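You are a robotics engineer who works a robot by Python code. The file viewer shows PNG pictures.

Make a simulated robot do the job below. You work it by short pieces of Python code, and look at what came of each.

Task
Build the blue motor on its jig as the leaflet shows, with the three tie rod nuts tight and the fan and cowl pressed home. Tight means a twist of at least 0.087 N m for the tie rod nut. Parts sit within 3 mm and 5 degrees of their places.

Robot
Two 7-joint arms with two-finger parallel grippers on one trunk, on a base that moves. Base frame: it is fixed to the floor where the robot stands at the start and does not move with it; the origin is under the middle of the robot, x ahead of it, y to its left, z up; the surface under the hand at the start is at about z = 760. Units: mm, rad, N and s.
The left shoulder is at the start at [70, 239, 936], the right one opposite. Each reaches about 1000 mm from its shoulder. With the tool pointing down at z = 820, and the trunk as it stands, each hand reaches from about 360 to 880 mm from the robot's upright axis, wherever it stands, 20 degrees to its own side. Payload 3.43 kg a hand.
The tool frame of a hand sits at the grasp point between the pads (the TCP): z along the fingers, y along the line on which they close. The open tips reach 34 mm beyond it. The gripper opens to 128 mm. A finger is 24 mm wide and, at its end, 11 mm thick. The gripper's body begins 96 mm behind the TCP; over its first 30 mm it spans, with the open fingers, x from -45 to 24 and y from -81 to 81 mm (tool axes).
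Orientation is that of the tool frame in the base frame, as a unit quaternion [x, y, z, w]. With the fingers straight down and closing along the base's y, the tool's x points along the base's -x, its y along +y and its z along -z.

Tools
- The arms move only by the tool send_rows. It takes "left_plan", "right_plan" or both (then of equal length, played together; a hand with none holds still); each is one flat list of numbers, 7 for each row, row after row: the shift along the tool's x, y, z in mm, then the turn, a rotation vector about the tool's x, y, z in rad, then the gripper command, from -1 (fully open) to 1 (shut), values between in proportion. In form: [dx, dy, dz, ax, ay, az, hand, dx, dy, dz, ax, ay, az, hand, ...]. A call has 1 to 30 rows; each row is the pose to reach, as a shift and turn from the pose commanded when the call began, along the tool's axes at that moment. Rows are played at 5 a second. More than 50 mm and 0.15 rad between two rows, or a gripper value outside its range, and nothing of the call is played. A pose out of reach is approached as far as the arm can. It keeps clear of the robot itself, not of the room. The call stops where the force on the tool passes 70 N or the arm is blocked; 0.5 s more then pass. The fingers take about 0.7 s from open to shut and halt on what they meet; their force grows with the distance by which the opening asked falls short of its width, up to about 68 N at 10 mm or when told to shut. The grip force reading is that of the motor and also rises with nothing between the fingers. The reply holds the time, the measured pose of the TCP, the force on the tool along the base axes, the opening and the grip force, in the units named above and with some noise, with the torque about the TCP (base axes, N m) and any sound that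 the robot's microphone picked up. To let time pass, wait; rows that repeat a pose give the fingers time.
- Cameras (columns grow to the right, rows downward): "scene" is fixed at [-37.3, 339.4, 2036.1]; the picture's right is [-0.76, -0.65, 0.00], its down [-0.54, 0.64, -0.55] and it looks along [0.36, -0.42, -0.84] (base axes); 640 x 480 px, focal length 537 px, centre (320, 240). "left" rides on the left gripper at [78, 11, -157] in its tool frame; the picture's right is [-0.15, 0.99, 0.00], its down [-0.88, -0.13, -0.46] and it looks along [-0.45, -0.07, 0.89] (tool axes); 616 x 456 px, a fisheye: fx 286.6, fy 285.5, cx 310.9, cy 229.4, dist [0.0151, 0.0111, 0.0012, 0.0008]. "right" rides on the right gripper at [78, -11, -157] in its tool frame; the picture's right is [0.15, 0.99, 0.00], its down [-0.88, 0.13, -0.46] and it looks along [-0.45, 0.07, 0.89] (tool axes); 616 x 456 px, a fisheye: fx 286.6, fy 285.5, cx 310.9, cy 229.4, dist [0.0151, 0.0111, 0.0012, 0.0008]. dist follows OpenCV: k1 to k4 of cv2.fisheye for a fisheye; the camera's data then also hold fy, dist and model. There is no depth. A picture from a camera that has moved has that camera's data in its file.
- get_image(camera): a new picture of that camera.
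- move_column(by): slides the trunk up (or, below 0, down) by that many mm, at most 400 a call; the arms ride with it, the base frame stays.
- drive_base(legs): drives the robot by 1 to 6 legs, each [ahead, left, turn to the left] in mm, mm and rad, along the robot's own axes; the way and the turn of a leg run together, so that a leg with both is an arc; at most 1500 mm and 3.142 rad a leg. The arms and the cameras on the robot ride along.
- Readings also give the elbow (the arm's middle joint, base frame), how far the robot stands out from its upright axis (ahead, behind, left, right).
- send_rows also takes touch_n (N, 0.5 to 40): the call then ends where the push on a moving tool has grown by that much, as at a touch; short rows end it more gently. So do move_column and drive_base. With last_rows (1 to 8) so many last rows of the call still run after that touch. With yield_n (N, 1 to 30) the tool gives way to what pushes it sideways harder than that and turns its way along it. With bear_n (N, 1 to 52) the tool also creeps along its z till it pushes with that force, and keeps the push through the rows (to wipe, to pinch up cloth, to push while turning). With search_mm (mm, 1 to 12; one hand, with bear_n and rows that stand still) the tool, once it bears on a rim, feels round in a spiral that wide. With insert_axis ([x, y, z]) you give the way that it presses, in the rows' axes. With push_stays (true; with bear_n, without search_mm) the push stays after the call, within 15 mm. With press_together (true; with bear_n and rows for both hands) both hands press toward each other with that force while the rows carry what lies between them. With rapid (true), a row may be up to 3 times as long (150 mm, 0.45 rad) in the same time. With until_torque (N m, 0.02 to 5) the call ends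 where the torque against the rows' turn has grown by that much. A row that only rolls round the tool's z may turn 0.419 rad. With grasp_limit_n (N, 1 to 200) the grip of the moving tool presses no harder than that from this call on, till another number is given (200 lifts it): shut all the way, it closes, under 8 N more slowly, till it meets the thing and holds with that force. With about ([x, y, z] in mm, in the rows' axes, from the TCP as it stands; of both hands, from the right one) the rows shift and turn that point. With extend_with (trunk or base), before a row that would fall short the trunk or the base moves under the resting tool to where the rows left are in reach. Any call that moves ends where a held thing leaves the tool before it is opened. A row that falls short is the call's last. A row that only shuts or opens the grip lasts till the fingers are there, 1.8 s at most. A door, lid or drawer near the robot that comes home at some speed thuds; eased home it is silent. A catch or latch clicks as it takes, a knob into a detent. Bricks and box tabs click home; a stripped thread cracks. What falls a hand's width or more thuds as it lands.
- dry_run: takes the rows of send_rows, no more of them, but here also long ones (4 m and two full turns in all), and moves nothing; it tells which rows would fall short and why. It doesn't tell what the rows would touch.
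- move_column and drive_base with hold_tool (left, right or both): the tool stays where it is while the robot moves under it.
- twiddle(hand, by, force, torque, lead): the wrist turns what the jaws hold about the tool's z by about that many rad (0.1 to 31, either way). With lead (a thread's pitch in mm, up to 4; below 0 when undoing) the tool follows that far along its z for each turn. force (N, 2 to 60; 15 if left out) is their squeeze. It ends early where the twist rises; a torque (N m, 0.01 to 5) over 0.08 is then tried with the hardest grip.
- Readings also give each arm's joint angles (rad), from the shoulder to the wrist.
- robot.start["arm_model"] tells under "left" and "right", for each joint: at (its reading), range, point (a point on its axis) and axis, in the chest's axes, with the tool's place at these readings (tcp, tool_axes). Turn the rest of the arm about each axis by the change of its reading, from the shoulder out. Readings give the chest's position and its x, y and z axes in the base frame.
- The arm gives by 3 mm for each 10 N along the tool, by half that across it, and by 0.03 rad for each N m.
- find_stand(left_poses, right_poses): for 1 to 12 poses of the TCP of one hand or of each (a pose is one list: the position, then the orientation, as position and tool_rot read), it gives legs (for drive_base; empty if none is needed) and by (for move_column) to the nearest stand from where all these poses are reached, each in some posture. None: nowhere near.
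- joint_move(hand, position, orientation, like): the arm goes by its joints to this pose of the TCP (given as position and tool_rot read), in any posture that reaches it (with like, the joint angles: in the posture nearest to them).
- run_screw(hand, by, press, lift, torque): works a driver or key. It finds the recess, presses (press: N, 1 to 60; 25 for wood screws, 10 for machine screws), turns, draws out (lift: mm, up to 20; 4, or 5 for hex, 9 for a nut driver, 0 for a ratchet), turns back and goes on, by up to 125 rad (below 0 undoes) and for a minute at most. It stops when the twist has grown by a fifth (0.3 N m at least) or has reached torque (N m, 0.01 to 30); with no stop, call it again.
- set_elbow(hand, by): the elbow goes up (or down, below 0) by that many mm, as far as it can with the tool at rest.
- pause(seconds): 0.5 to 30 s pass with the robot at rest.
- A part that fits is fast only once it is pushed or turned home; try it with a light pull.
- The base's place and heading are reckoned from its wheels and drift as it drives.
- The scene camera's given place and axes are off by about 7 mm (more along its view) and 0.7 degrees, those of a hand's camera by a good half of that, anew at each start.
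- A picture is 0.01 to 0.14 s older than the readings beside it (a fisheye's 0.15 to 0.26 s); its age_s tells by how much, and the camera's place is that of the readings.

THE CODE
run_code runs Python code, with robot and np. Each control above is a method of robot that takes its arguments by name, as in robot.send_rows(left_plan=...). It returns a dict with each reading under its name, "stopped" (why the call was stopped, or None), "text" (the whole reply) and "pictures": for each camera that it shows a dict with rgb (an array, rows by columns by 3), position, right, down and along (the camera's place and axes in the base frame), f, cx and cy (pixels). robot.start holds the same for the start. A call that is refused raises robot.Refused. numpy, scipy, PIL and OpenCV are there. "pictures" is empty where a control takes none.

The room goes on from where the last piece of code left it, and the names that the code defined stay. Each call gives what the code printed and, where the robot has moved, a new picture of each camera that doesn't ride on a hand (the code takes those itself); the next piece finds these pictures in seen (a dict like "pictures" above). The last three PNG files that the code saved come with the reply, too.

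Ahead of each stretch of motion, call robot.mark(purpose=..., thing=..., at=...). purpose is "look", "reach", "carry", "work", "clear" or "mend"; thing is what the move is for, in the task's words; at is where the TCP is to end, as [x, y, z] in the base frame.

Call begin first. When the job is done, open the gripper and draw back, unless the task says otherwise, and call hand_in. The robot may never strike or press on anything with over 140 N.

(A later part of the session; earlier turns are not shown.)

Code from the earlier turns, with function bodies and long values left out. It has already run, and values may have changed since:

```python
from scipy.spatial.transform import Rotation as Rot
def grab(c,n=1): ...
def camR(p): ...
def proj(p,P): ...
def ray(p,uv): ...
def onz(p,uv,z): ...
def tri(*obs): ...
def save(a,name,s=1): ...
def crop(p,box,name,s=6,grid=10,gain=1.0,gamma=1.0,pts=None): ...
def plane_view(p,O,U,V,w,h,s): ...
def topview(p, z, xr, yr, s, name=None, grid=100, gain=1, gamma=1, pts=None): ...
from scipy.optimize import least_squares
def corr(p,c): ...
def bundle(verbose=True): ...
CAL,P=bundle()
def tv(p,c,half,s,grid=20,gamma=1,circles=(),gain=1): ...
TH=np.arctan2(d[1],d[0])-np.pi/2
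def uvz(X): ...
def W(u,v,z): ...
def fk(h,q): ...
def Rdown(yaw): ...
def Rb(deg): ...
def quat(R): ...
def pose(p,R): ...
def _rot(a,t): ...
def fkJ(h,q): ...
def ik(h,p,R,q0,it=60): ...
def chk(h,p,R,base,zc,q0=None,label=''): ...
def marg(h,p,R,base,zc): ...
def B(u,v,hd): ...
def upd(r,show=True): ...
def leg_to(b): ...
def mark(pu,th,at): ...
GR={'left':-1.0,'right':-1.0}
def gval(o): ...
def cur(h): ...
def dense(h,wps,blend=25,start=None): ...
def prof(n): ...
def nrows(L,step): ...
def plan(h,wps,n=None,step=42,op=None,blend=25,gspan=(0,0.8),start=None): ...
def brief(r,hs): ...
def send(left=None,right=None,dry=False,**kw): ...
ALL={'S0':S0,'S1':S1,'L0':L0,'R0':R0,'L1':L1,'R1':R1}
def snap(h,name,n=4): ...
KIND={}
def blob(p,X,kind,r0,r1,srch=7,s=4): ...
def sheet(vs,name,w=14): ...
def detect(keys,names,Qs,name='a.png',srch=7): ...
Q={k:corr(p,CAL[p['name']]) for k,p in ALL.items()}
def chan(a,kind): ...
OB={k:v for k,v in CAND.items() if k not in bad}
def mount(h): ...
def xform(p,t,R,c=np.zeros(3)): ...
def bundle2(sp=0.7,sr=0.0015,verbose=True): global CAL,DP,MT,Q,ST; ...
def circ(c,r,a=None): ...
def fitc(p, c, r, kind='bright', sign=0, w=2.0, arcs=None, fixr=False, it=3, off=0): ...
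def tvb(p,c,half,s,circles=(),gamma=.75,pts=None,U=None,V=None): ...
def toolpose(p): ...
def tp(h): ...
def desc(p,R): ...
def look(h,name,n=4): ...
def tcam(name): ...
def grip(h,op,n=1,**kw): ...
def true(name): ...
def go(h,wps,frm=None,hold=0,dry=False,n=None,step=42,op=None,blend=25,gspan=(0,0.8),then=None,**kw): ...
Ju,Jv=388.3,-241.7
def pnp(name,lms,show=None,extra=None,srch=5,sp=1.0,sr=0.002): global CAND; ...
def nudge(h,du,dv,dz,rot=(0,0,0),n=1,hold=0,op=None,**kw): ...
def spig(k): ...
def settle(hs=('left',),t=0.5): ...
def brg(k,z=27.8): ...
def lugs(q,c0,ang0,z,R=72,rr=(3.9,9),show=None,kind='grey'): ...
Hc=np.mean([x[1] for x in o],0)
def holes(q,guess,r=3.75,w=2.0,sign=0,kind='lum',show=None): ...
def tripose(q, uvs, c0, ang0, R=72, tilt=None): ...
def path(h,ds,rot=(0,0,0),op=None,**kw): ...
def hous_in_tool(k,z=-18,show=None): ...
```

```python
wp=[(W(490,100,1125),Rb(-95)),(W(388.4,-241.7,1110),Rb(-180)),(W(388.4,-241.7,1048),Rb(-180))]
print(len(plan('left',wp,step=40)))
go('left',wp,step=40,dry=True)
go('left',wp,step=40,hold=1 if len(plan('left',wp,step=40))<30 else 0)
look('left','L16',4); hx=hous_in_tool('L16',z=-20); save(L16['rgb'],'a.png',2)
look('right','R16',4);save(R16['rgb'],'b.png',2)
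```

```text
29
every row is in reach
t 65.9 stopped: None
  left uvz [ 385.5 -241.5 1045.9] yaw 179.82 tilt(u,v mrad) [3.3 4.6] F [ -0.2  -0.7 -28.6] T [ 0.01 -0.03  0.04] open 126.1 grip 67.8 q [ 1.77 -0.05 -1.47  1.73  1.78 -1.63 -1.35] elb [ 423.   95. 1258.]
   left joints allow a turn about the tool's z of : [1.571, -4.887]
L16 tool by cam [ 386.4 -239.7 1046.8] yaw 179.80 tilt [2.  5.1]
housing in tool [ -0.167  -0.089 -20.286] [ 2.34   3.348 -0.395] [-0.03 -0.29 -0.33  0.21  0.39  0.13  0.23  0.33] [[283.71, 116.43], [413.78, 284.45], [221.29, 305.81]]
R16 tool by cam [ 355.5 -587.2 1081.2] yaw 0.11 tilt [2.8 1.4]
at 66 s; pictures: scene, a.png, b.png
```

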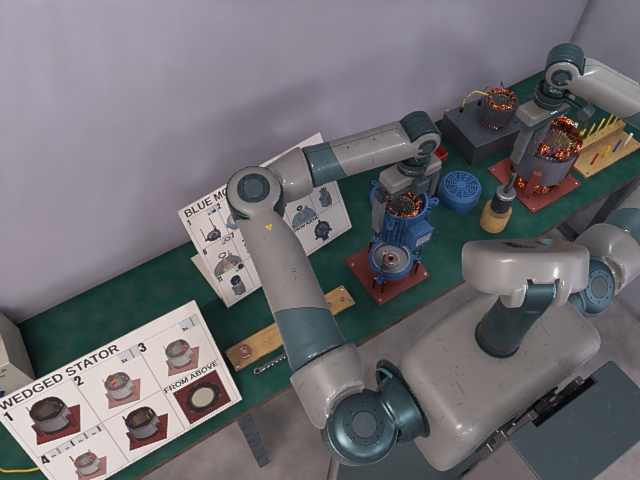

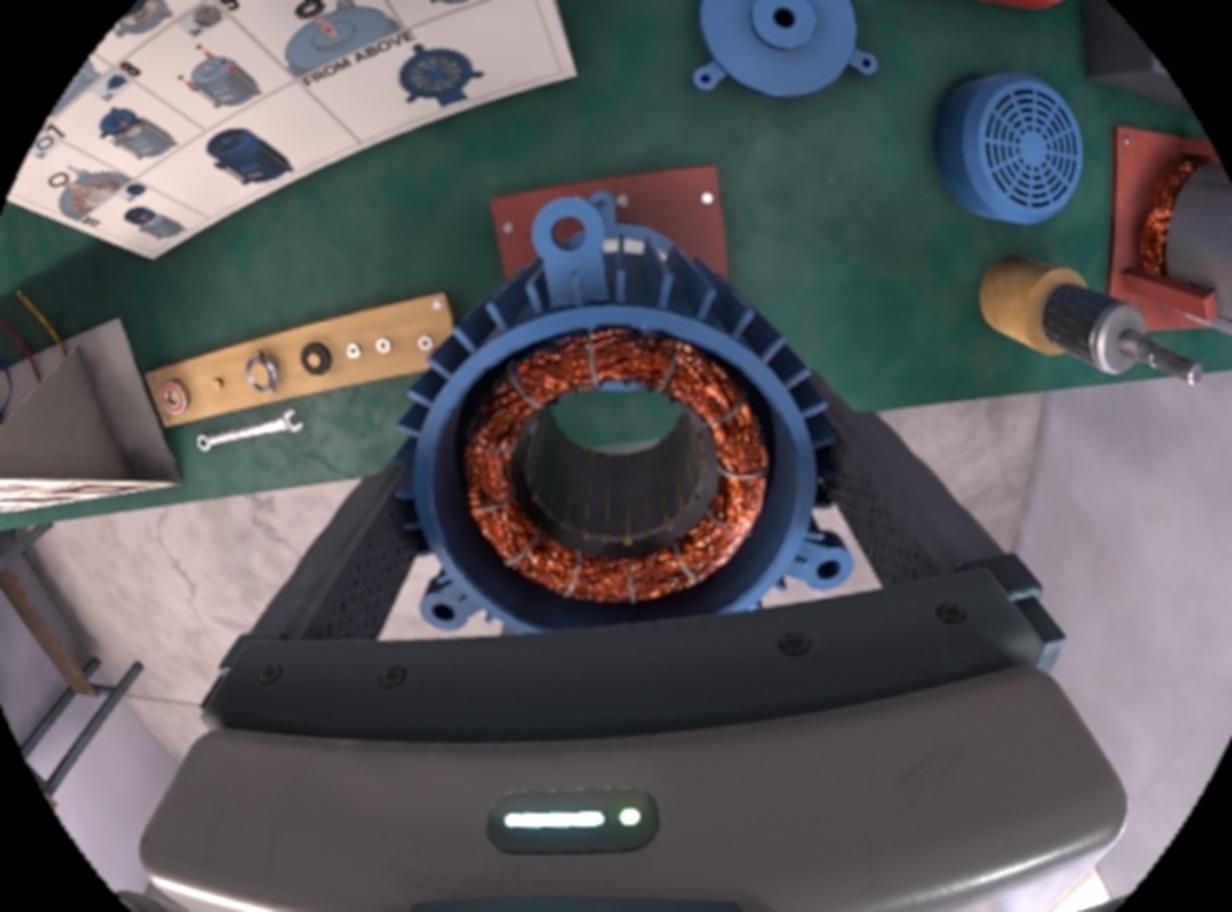

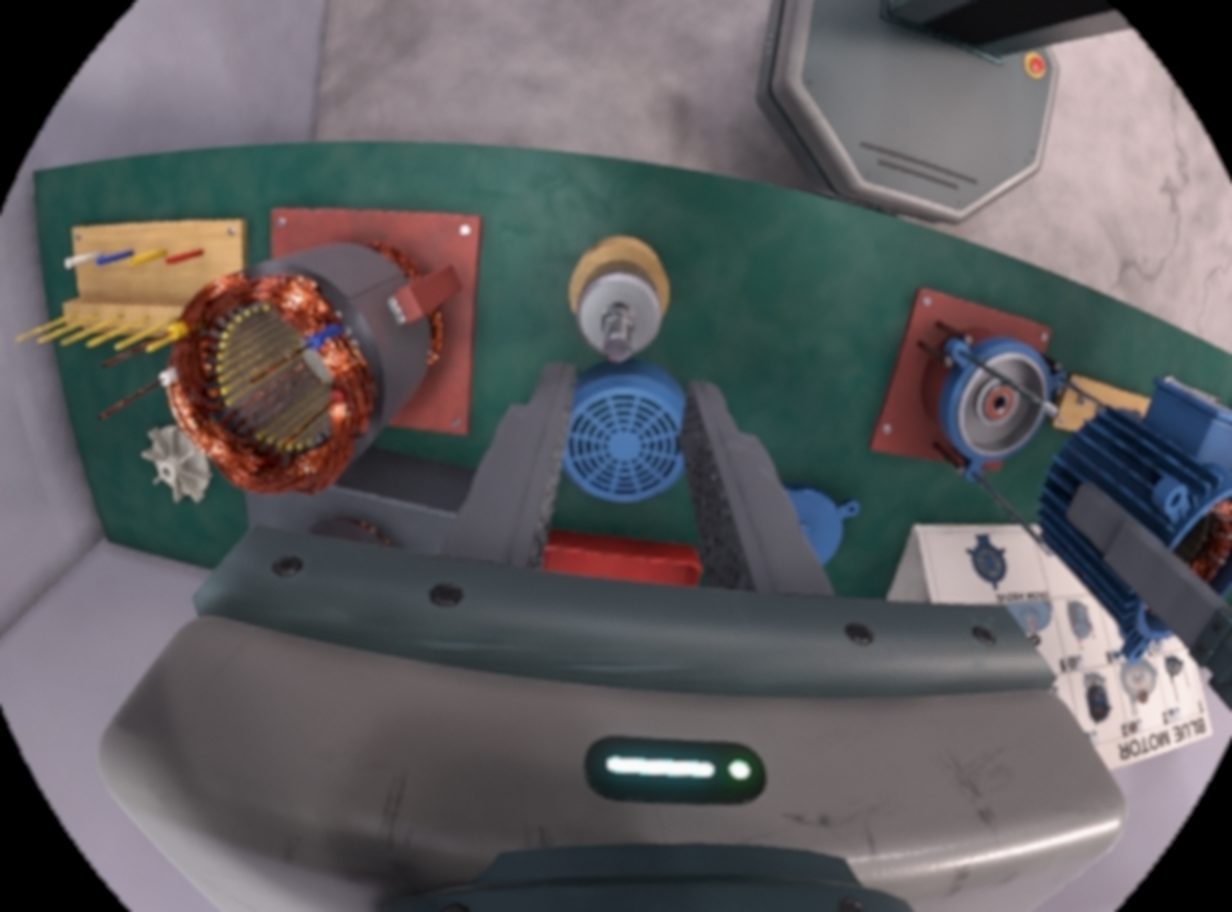

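```python
P['qs1']=onz(Q['R2'],(231.7,115),766)[0];P['qs2']=onz(Q['R2'],(227.5,211.5),766)[0];P['qs3']=onz(Q['R2'],(140.5,110.5),766)[0]
for n in ['qs1','qs2','qs3']: KIND[n]=('grey',0,3.8)
for n in ['nut1','nut2','nut3']: KIND[n]=('grey',0,5.3)
KIND['wr']=('bright',5.3,8.3)
P['cowl'],e=tri((Q['R2'],(311,222.5)),(Q['L16'],(516,73.5)),(Q['R0'],(85,49.5)),(Q['L5'],(78.5,300.5)));print(uvz(P['cowl']),e)
KIND['cowl']=('bright',0,11)
CAND={}
detect(['L16'],['psA','psC','bs1','nut2','nut3','shL1','shL2','shH','brg2','wr','qs2','cowl'],Q,name='a.png')
detect(['R1','R2','L5','L7','S1','R0','L1'],['qs1','qs2','qs3','cowl'],Q,name='b.png',srch=5)
detect(['L2','L3','L4','L5','L7'],['wr','nut1','nut2','nut3'],Q,name='c.png',srch=5)
```

```text
[ 486.1 -569.1  809.9] [array([ 0.3, -0.8]), array([ 1.5, -0.5]), array([ 0.8, -0.4]), array([0.9, 0.8])]
at 66 s; pictures: a.png, b.png, c.png
```

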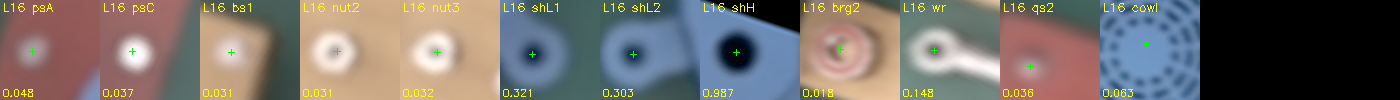

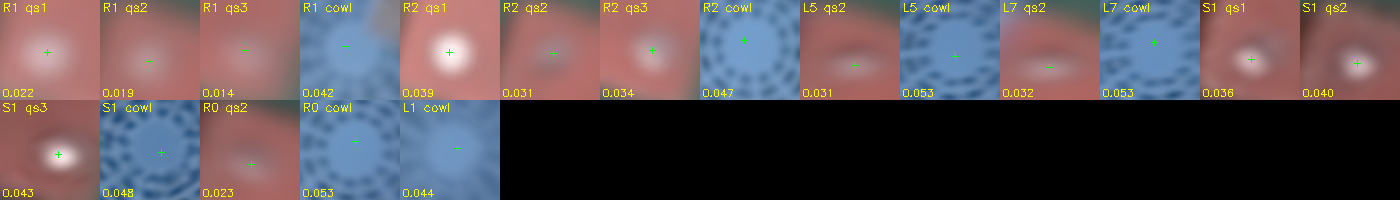

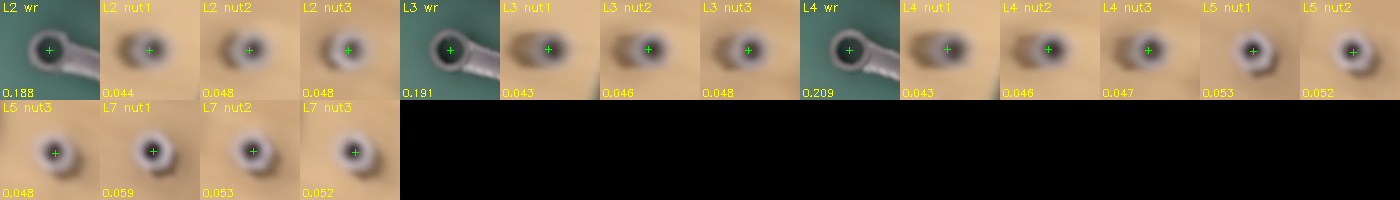

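```python
KIND['cowl']=('bright',0,13.3)
detect(['L16','R1','R2','L5','L7','S1','R0','L1'],['cowl'],Q,name='a.png',srch=5)
OB.update({k:v for k,v in CAND.items() if k not in [('L5','qs2'),('L7','qs2'),('R1','qs3')] and not (k[0] in ('L2','L3','L4') and k[1][:3]=='nut')})
for k in [k for k in OB if k[0] in ('L4','L6','L8')]: del OB[k]
for k,z in (('L11',861),('L12',859.1),('L14',860)):
    hs=holes(Q[k],circ(np.r_[Hc[:2],z],72,TH+np.pi+0.0175+np.arange(3)*2*np.pi/3))
    if k!='L14':
        for n,uv in zip(['hL2','hL1','hL3'],proj(Q[k],hs)): OB[k,n]=tuple(uv)
bundle2(sp=1.0,sr=0.002)
print(desc(*true('L16')))
```

```text
rms 0.17308181133149897 stand [ 0.231 -0.623 -0.001  0.     0.     0.   ] fing [-0.45   0.002]
left [  77.315   12.231 -157.378] -> [  80.763   13.916 -155.75 ] [-2.998  0.991 -4.863]
right [  78.088  -10.986 -156.641] -> [  74.096  -12.881 -158.535] [-0.697 -1.689  4.638]
L0 [ 0.   0.4 -0.3] [ 1.3 -0.4  0. ] tcp-cam [ 0.1 -0.2 -0.5]
L1 [ 0.6  0.1 -0. ] [-0.3 -0.3 -0.2] tcp-cam [-1.9 -2.6 -0.2]
L10 [-0.2 -0.3 -0.7] [-0.9  0.7  0.7] tcp-cam [ 0.1  0.5 -0.2]
L11 [-0.4  0.7 -0.6] [ 0.8  0.5 -1.1] tcp-cam [-0.9 -1.8 -1. ]
L12 [-0.2 -0.3  1. ] [-0.4 -0.2  1.3] tcp-cam [-0.3 -0.7  0.1]
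L16 [ 0.9 -2.  -0.3] [-2.6 -1.6  1.1] tcp-cam [-1.1 -1.6 -0.8]
L2 [-1.  -0.5 -1.5] [ 0.2  1.1 -0.7] tcp-cam [-1.1 -1.  -1.2]
L3 [ 0.3 -0.2  1.4] [0.  0.5 0.5] tcp-cam [ 0.5  0.8 -0.8]
L5 [-0.7  0.9  1.8] [-1.4 -2.1 -0.1] tcp-cam [-0.4 -0.3  0.5]
L7 [ 0.4  0.7 -0.4] [ 0.2 -0.3  0.1] tcp-cam [1.  2.  0.6]
L9 [ 0.3 -0.  -0.2] [ 0.4 -0.6 -0.8] tcp-cam [1.2 1.1 0.8]
R0 [ 0.  -0.4 -0.5] [-0.6  0.  -0.3] tcp-cam [ 1.5 -1.8 -0.7]
R1 [0.1 0.5 0.8] [ 1.5 -0.7 -0. ] tcp-cam [-0.1  0.1  0.8]
R2 [-0.2  0.4 -0.5] [ 1.2  1.2 -1.7] tcp-cam [-0.2  0.  -0.3]
{'psA': [453.1, -166.3, 765.2], 'psB': [323.3, -166.1, 764.8], 'psD': [323.4, -315.9, 766.0], 'bs1': [405.0, -98.3, 767.3], 'bs2': [361.3, -98.2, 766.8], 'bs3': [404.8, 235.3, 767.1], 'bs4': [361.2, 235.4, 766.9], 'brg1': [383.3, 143.5, 777.0], 'brg2': [383.4, 203.5, 776.9], 'shL1': [551.0, -448.9, 771.6], 'shL3': [655.9, -382.0, 767.5], 'hL1': [693.2, 433.9, 860.6], 'hL2': [584.3, 494.7, 860.8], 'hL3': [691.1, 558.6, 860.7], 'shH': [582.8, -385.2, 785.0], 'jigH': [388.4, -241.1, 810.0], 'shL2': [543.2, -325.6, 769.7], 'psC': [453.6, -315.5, 765.4], 'nut1': [377.3, -82.4, 771.5], 'nut2': [382.3, -45.3, 771.6], 'nut3': [383.3, -16.6, 771.7], 'rod1': [460.3, -241.9, 951.3], 'rod2': [352.0, -178.8, 953.0], 'wr': [326.2, 198.8, 764.0], 'pock': [388.2, -241.0, 817.9], 'rod3': [352.5, -303.2, 952.0], 'qs2': [505.3, -722.1, 767.8], 'cowl': [486.6, -568.5, 811.9], 'qs1': [330.3, -723.0, 766.3], 'qs3': [329.4, -896.2, 769.3]}
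big []
[ 387.6 -242.2 1046.4] yaw 179.86 tilt [3.6 2.5]
at 66 s; pictures: a.png
```

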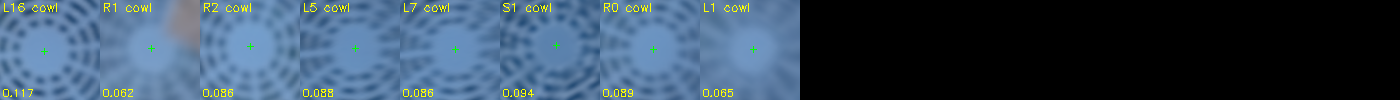

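```python
RC=(P['rod1']+P['rod2']+P['rod3'])/3; Ju,Jv=uvz(RC)[:2]; print(Ju,Jv)
go('left',[(W(Ju,Jv,1036),Rb(-180)),(W(Ju,Jv,949),Rb(-180))],frm='L16',step=12,blend=3,touch_n=12,hold=1)
look('left','L17',6); LM2=['psA','psC','bs1','nut2','nut3','shL1','shL2','brg2','wr','qs2','cowl']; pnp('L17',LM2,show='c.png',sp=1.5,sr=0.003)
save(L17['rgb'],'a.png',2)
look('right','R17',6);pnp('R17',['psC','psD','qs1','qs2','qs3','cowl','shL2']);crop(R17,(470,150,616,310),'b.png',s=7,gamma=.6)
```

```text
388.3 -241.3
t 71.2 stopped: None
  left uvz [ 387.  -240.6  948. ] yaw 179.82 tilt(u,v mrad) [-1.4 -4.3] F [  0.7  -1.1 -28.2] T [ 0.02 -0.06  0.  ] open 126.1 grip 67.8 q [ 1.64 -0.04 -1.6   1.78  1.63 -1.52 -1.33] elb [ 431.  100. 1198.]
   left joints allow a turn about the tool's z of : [1.571, -4.363]
L17 tool by cam [ 387.5 -238.8  948.4] yaw 179.76 tilt [-1.6 -1.2]
L17 true [ 388.5 -240.6  947.9] yaw 179.82 tilt [-0.6 -1.9] {'psA': [-0.1, -0.3], 'psC': [0.0, 0.0], 'bs1': [0.3, -0.1], 'nut2': [-0.2, 0.2], 'nut3': [-0.2, 0.1], 'shL1': [0.1, -0.1], 'shL2': [0.1, -0.1], 'brg2': [0.3, 0.0], 'wr': [0.0, 0.1], 'qs2': [0.0, 0.2], 'cowl': [-0.3, -0.0]}
R17 tool by cam [ 355.8 -587.2 1081.6] yaw 0.12 tilt [2.9 1.3]
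R17 true [ 355.4 -586.6 1080.4] yaw 0.11 tilt [1.8 2. ] {'psC': [-0.1, 0.2], 'psD': [-0.1, 0.1], 'qs1': [-0.0, -0.0], 'qs2': [0.2, -0.0], 'qs3': [0.0, -0.0], 'cowl': [-0.0, -0.0], 'shL2': [0.1, -0.4]}
at 71 s; pictures: scene, c.png, a.png, b.png
```

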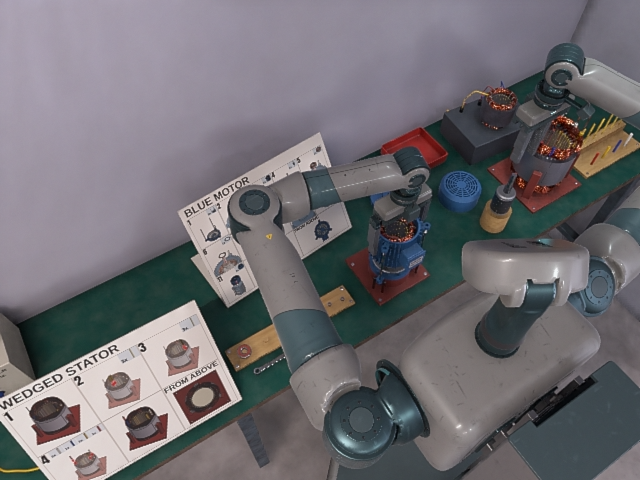

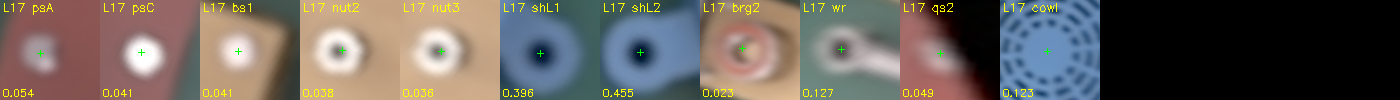

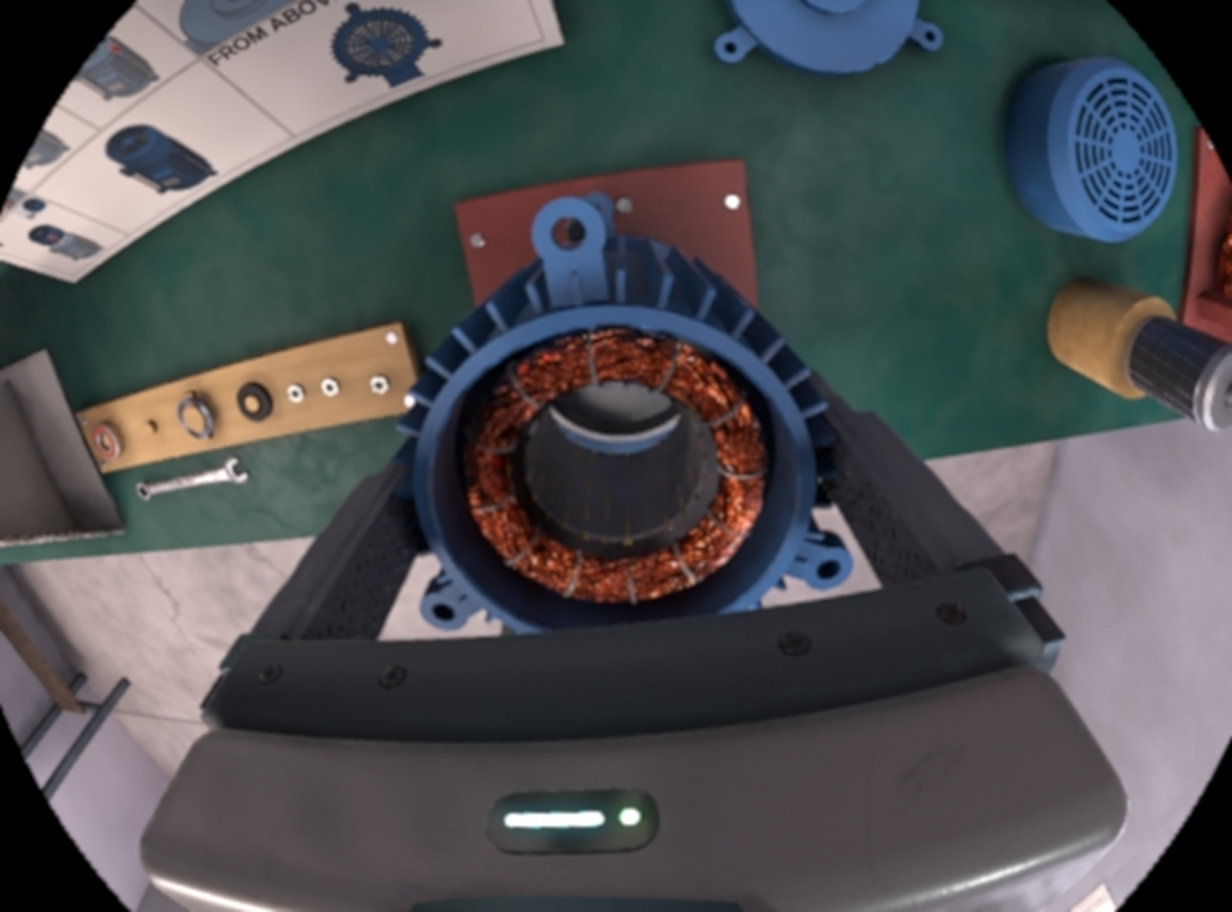

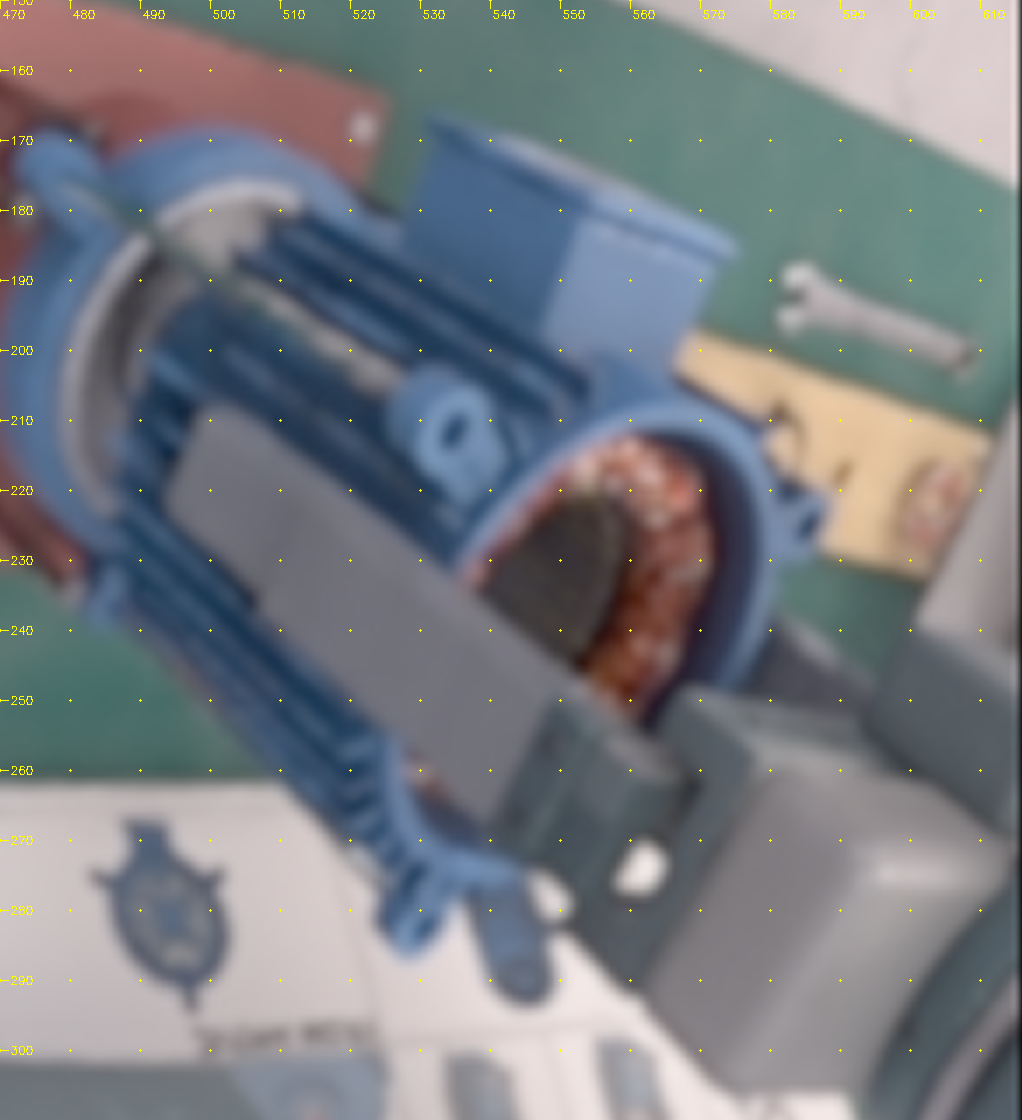

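```python
t,R=true('L17'); hx=hous_in_tool('L17',z=-20)
hw=[t+R@(hx[:3]+Rot.from_rotvec(hx[3:]).apply(x)) for x in circ([0,0,0],72,np.arange(3)*2*np.pi/3)]
print(uvz(hw)); print(uvz([P['rod1'],P['rod3'],P['rod2']]))
c=np.r_[hw[0][:2],952.3]
save(np.hstack([tvb(Q['L17'],c,10,35,(3,),gamma=.55),crop(R17,(515,195,550,230),None,s=20,gamma=.7,pts=proj(Q['R17'],[hw[1],P['rod3'],P['rod3']-[0,0,10],P['rod3']-[0,0,20]]))]),'a.png')
```

```text
housing in tool [ -0.141  -0.105 -20.43 ] [ 0.911  4.101 -0.679] [-0.03 -0.35 -0.4   0.23  0.45  0.18  0.09  0.41] [[283.61, 116.42], [413.81, 284.43], [221.3, 305.79]]
[[ 460.4 -240.6  968.6]
 [ 352.2 -302.7  968.3]
 [ 352.5 -178.   968.1]]
[[ 460.3 -241.9  951.3]
 [ 352.5 -303.2  952. ]
 [ 352.  -178.8  953. ]]
at 71 s; pictures: a.png
```

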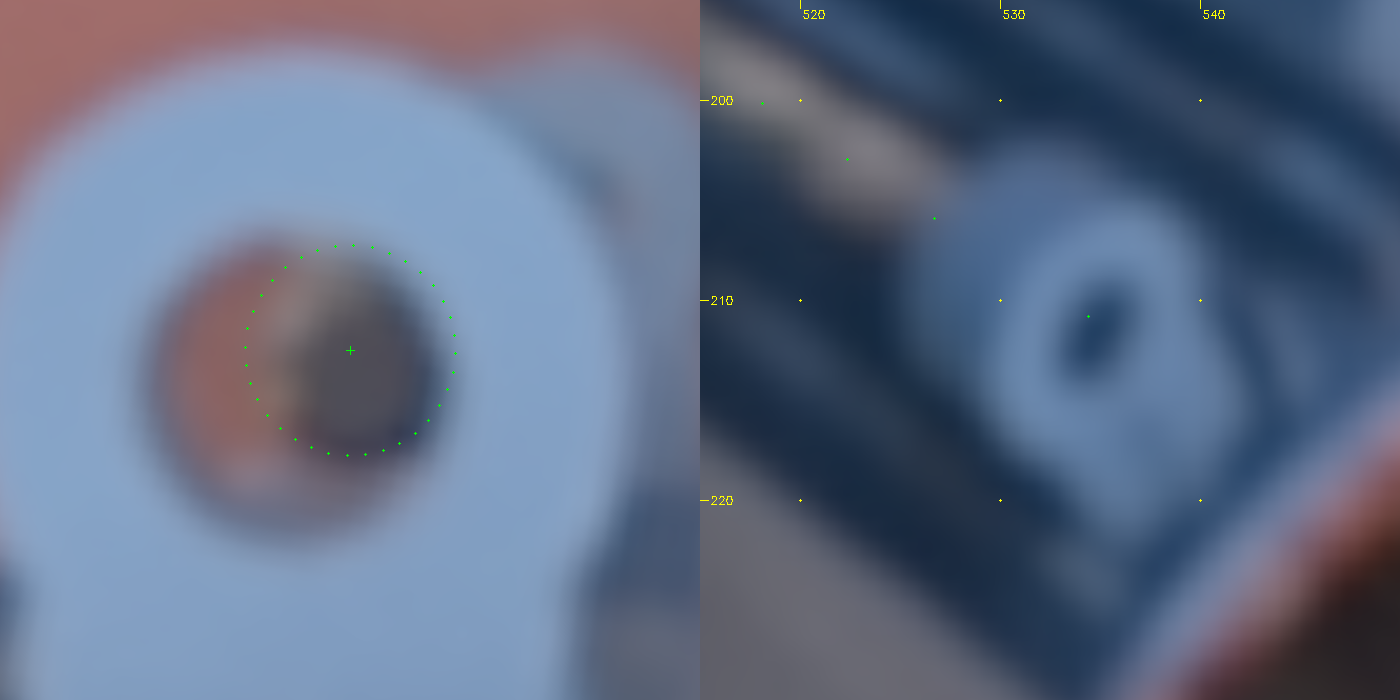

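```python
path('left',[(0,-0.85,dz) for dz in (-1.5,-3,-5,-7,-9,-12,-16,-21,-26,-31,-35,-38,-40,-42,-44,-46,-48,-50,-52,-54)],touch_n=16)
settle()
look('left','L18',4); pnp('L18',LM2,sp=1.5,sr=0.003); hous_in_tool('L18',z=-20); save(L18['rgb'],'a.png',2)
look('right','R18',6);crop(R18,(440,130,616,310),'b.png',s=6,gamma=.6)
```

```text
t 75.0 stopped: stopped in row 17 (left hand): the force on the tool changed by as much as was asked; the commanded pose now lies on the row's line, as far along as the tool got
  left uvz [ 387.2 -240.   907.2] yaw 179.82 tilt(u,v mrad) [-1.7 -2.3] F [ -0.6   0.2 -27.9] T [ 0.01 -0.07  0.03] open 126.1 grip 68.2 q [ 1.58 -0.05 -1.65  1.77  1.56 -1.49 -1.33] elb [ 431.   96. 1174.]
   left joints allow a turn about the tool's z of : [1.571, -4.363]
   stopped in row 17 (left hand) : the force on the tool changed by as much as was asked; the commanded pose now lies on the row's line, as far along as the tool got
t 75.5 stopped: None
  left uvz [ 387.2 -239.8  907.2] yaw 179.82 tilt(u,v mrad) [-1.7 -2.3] F [ -0.7   0.2 -28.3] T [0.02 0.02 0.01] open 126.1 grip 68.0 q [ 1.58 -0.05 -1.65  1.77  1.56 -1.49 -1.33] elb [ 431.   96. 1174.]
   left_mean force : [0.06, -0.43, -27.92]
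   right_mean force : [0.06, 0.5, 0.25]
L18 tool by cam [ 386.2 -239.4  907.8] yaw 179.82 tilt [-2.5 -0.9]
L18 true [ 388.1 -241.3  907.9] yaw 179.84 tilt [-0.3 -1. ] {'psA': [0.4, 0.1], 'psC': [-0.5, -0.2], 'bs1': [0.4, -0.0], 'nut2': [-0.3, 0.0], 'nut3': [-0.3, 0.2], 'shL1': [0.2, -0.2], 'shL2': [0.2, -0.1], 'brg2': [0.2, -0.0], 'wr': [-0.1, 0.0], 'cowl': [-0.2, 0.1]}
housing in tool [ -0.142   0.499 -20.484] [9.984 1.503 8.151] [-0.07 -0.19 -0.17  0.22  0.29 -0.01  1.    0.15] [[286.28, 115.95], [413.95, 284.63], [221.2, 305.9]]
R18 tool by cam [ 355.5 -587.  1080.7] yaw 0.14 tilt [2.9 1. ]
at 76 s; pictures: scene, a.png, b.png
```

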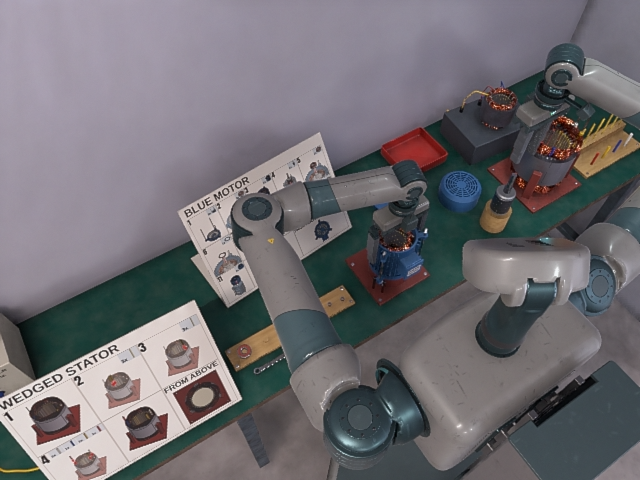

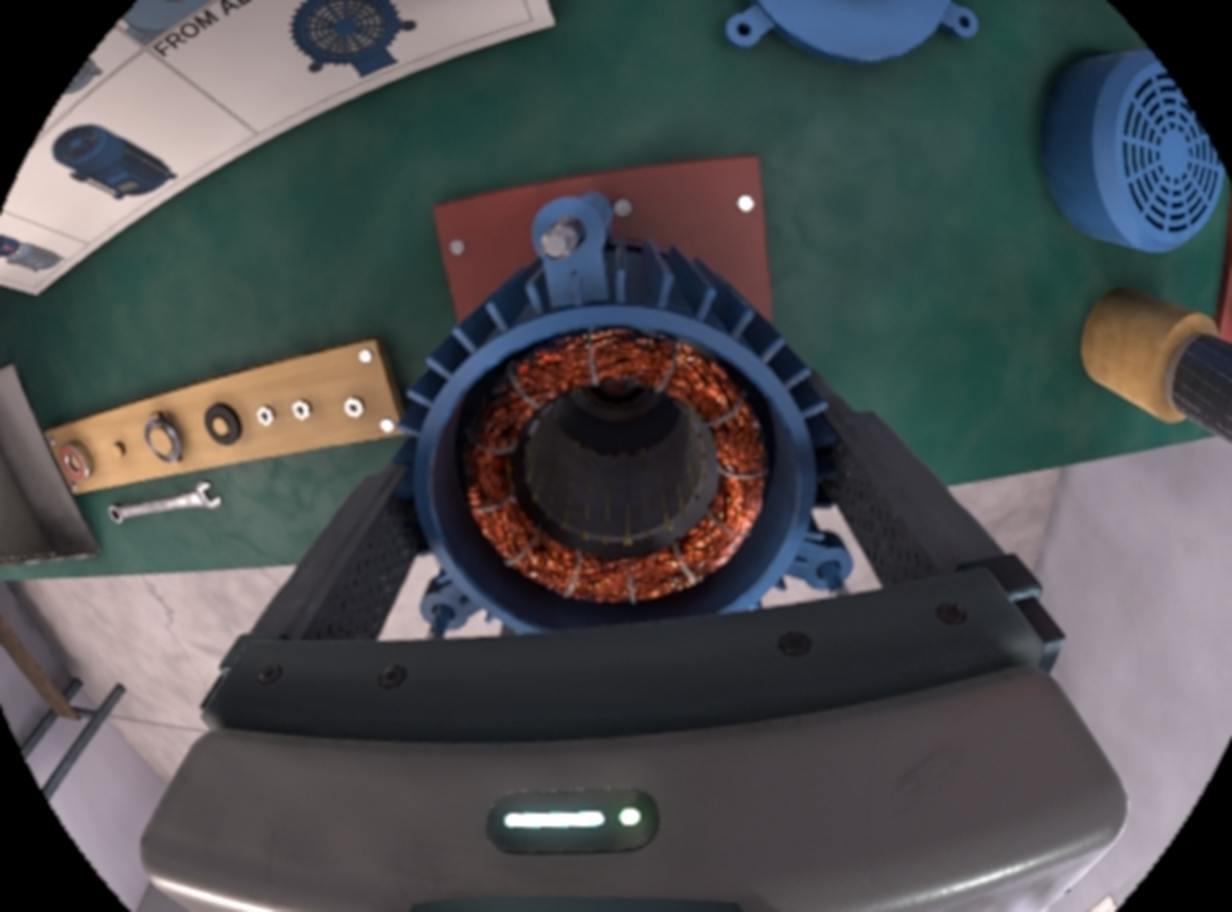

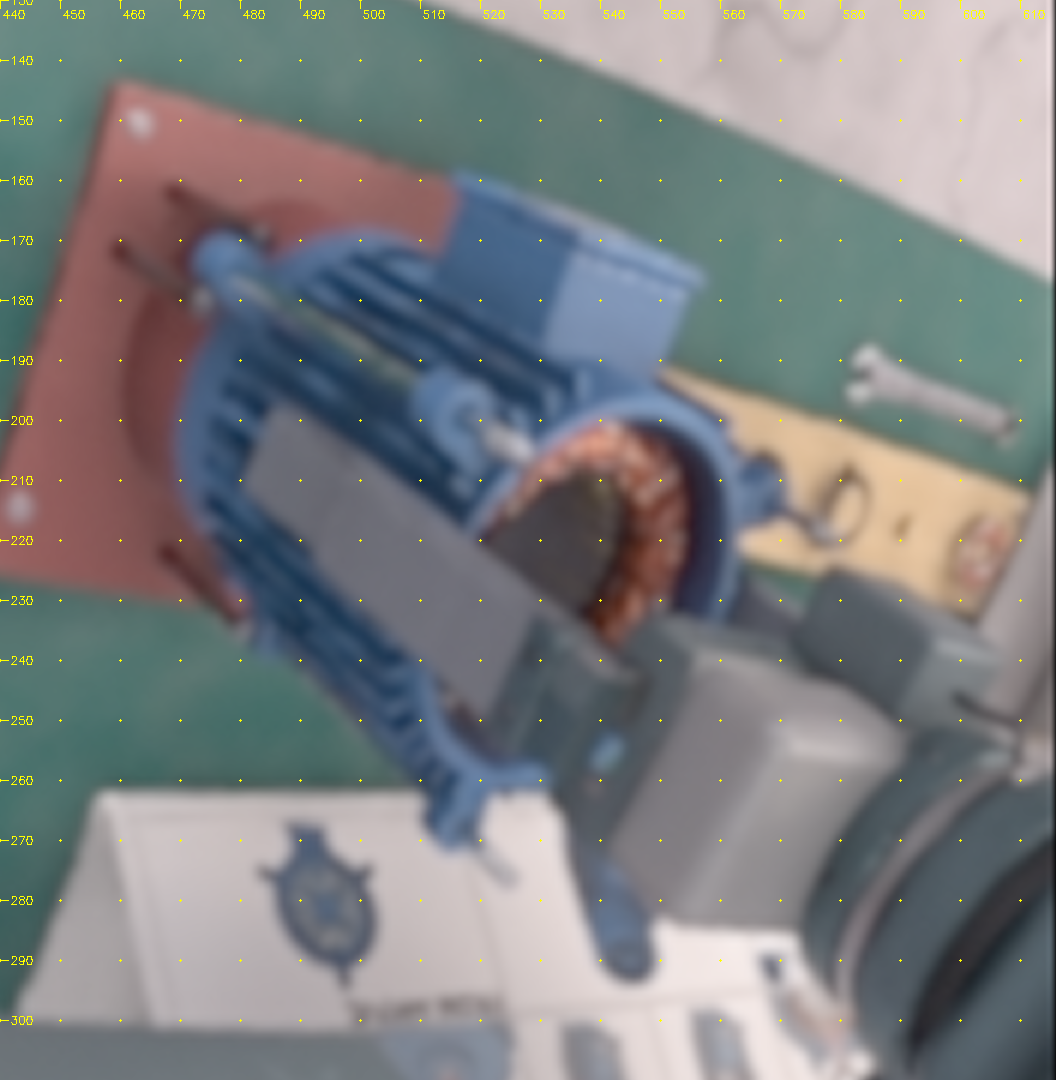

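```python
for k in ['L5','L7','L9']:
    for z in (824,827,830):
        a=fitc(Q[k],W(Ju,Jv,z),45.2,'lum',1,w=2); b=fitc(Q[k],W(Ju,Jv,z),49.5,'lum',-1,w=2,arcs=[(100,260)],off=TH); c=fitc(Q[k],W(Ju,Jv,z),56,'lum',-1,w=3,arcs=[(-110,-15),(15,110)],off=TH)
        print(k,z,[(uvz(x[0])[:2].tolist(),round(x[1],2)) for x in (a,b,c)])
def ov(k,box,circs,s=10,gamma=.7):
    return crop(ALL[k],box,None,s=s,gamma=gamma,grid=0,pts=np.vstack([proj(Q[k],circ(W(Ju,Jv,z),r,np.radians(np.arange(0,360,4)))) for r,z in circs]))
save(np.hstack([ov('L2',(0,200,65,300),[(56,z),(49.5,z+3)],s=8) for z in (824,826,828)]),'a.png')
save(np.hstack([ov('L3',(0,255,40,345),[(56,z),(49.5,z+3)],s=10) for z in (824,826,828)]),'b.png')
```

```text
L5 824 [([390.3, -241.3], np.float64(46.31)), ([389.0, -240.9], np.float64(49.8)), ([388.3, -240.9], np.float64(58.25))]
L5 827 [([389.1, -241.0], np.float64(45.63)), ([387.8, -240.6], np.float64(49.05)), ([387.2, -240.6], np.float64(57.4))]
L5 830 [([387.9, -240.8], np.float64(44.95)), ([386.6, -240.4], np.float64(48.3)), ([386.0, -240.4], np.float64(56.55))]
L7 824 [([390.6, -241.5], np.float64(46.39)), ([389.4, -241.0], np.float64(49.98)), ([388.5, -241.0], np.float64(58.26))]
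L7 827 [([389.2, -241.2], np.float64(45.65)), ([388.0, -240.8], np.float64(49.18)), ([387.6, -240.8], np.float64(57.36))]
L7 830 [([387.8, -241.0], np.float64(44.9)), ([386.6, -240.5], np.float64(48.35)), ([385.9, -240.5], np.float64(56.39))]
L9 824 [([390.6, -241.5], np.float64(46.42)), ([389.2, -240.7], np.float64(49.74)), ([388.4, -241.0], np.float64(58.26))]
L9 827 [([389.3, -241.2], np.float64(45.67)), ([387.9, -240.6], np.float64(48.92)), ([387.1, -240.8], np.float64(57.31))]
L9 830 [([388.0, -241.0], np.float64(44.93)), ([386.6, -240.4], np.float64(48.12)), ([385.8, -240.6], np.float64(56.39))]
at 76 s; pictures: a.png, b.png
```

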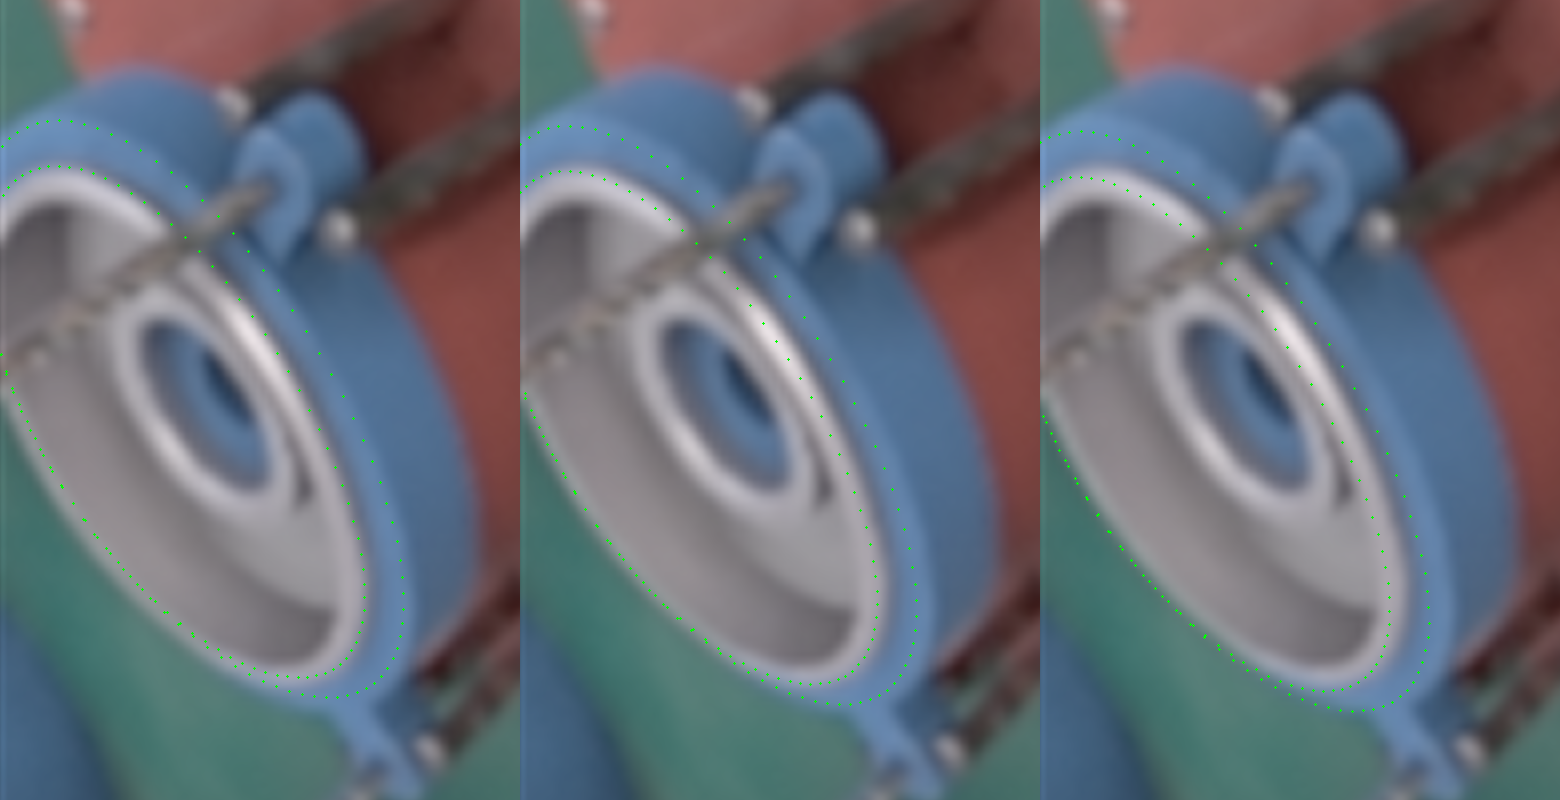

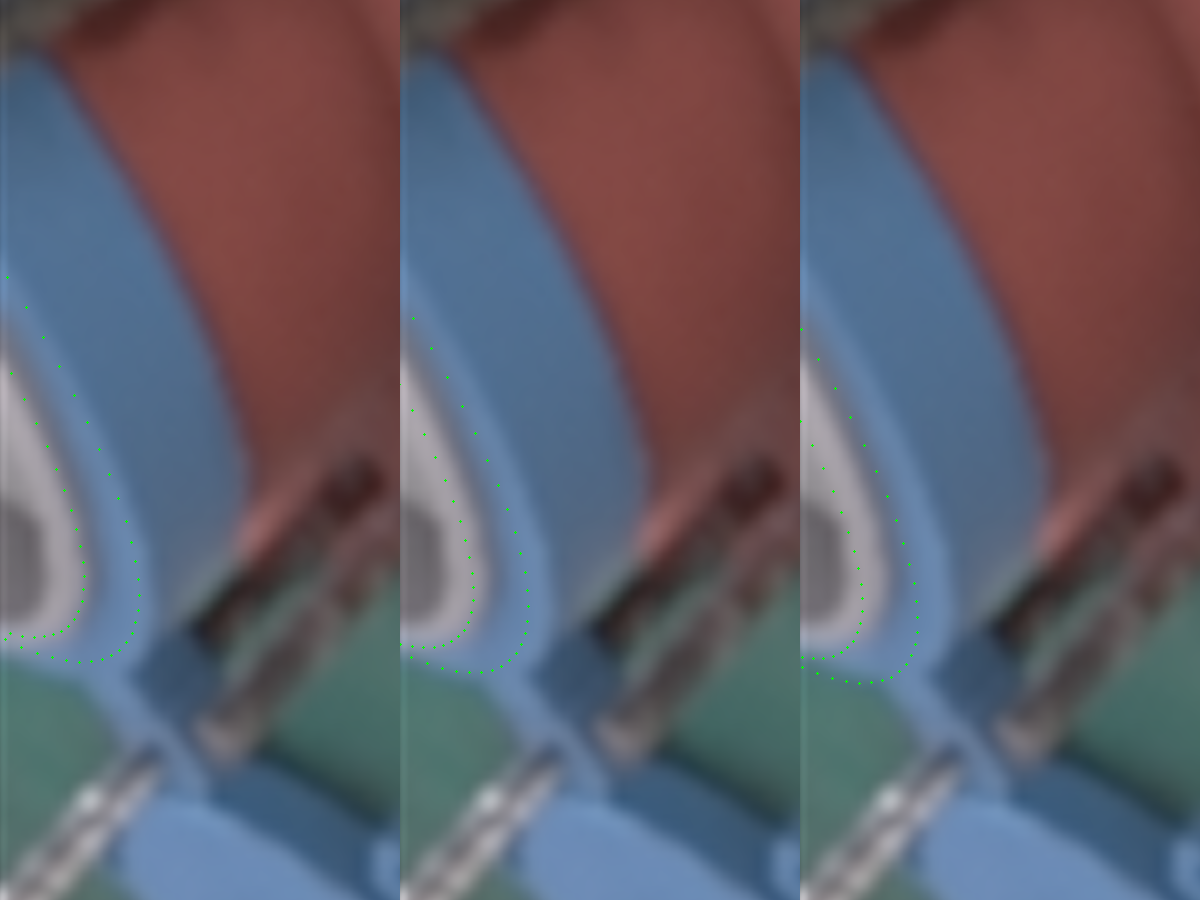

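```python
path('left',[(0,0,dz) for dz in (-1.5,-3,-4.5,-6,-6,-6,-6)])
look('left','L19',4); pnp('L19',LM2,sp=1.5,sr=0.003)
```

```text
t 77.2 stopped: None
  left uvz [ 386.5 -241.   907.6] yaw 179.93 tilt(u,v mrad) [-1.7 -2.3] F [ 3.2 -0.  -7.1] T [-0.8   0.34  0.05] open 126.1 grip 68.1 q [ 1.57 -0.05 -1.65  1.76  1.56 -1.49 -1.33] elb [ 433.   94. 1172.]
   left_mean force : [-0.01, 0.29, -8.42]
   right_mean force : [-0.06, 0.42, 0.11]
   left joints allow a turn about the tool's z of : [1.571, -4.363]
L19 tool by cam [ 386.8 -239.3  906.9] yaw 179.89 tilt [-1.7  0.4]
L19 true [ 388.3 -242.3  907.7] yaw 179.82 tilt [-0.3 -0.6] {'psA': [0.4, 0.0], 'psC': [-0.4, 0.0], 'bs1': [0.3, -0.1], 'nut2': [-0.2, 0.2], 'nut3': [-0.2, 0.1], 'shL1': [0.2, -0.1], 'shL2': [0.2, -0.1], 'brg2': [0.1, -0.1], 'wr': [-0.1, -0.0], 'cowl': [-0.2, 0.0]}
at 77 s; pictures: scene
```

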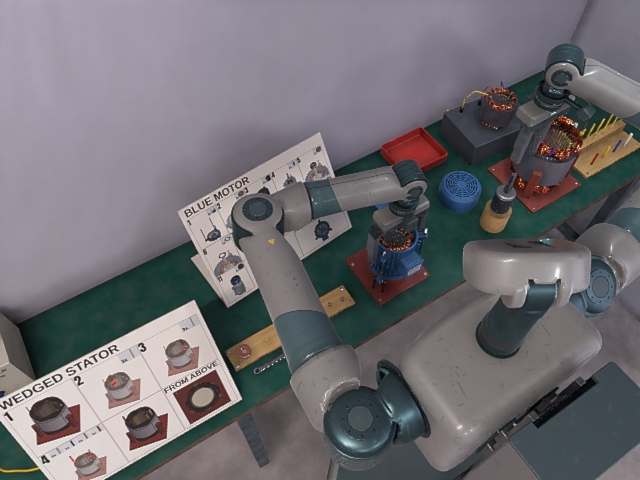

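```python
pnp('R16',['psC','psD','qs1','qs2','qs3','cowl','shL2'])
look('right','R19',6);pnp('R19',['psC','psD','qs1','qs2','qs3','cowl','shL2'])
t,R=true('L16')
def ringpts(q,t,R,r,z,a=np.radians(np.arange(0,360,10))): return proj(q,t+circ([0,0,z],r,a)@R.T)
save(np.hstack([crop(R16,(510,195,590,290),None,s=9,gamma=.5,grid=0,pts=np.vstack([ringpts(Q['R16'],t,R,57,z),ringpts(Q['R16'],t,R,72,-20.3,np.radians([0,120,240]))])) for z in (80,84)]),'a.png')
X=W(475,263,760); vs=[]
for z in (756,758,760):
    for k in ['L2','L3','L11','L16']:
        vs.append(tvb(Q[k],np.r_[X[:2],z],20,8,gamma=.6))
sheet(vs,'b.png',4)
crop(R19,(455,155,535,245),'c.png',s=11,gamma=.55,grid=0,pts=np.vstack([proj(Q['R19'],circ(W(388.3,-241.1,z),57,TH+np.radians(np.arange(170,360,10)))) for z in (824,808)]))
```

```text
R16 true [ 355.6 -586.6 1080.7] yaw 0.12 tilt [2.1 2.1] {'psC': [-0.0, 0.5], 'psD': [-0.0, 0.0], 'qs1': [-0.1, -0.0], 'qs2': [0.3, -0.3], 'qs3': [-0.1, 0.1], 'cowl': [0.0, 0.1], 'shL2': [-0.0, -0.3]}
R19 tool by cam [ 354.4 -586.3 1080.5] yaw 0.19 tilt [ 2.9 -1.3]
R19 true [ 354.4 -586.  1080.2] yaw 0.14 tilt [3.4 0.4] {'psC': [-0.0, 0.5], 'psD': [0.2, 0.1], 'qs1': [-0.1, -0.2], 'qs2': [0.1, -0.0], 'qs3': [0.2, 0.2], 'cowl': [-0.1, -0.2], 'shL2': [-0.0, -0.2]}
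at 77 s; pictures: a.png, b.png, c.png
```

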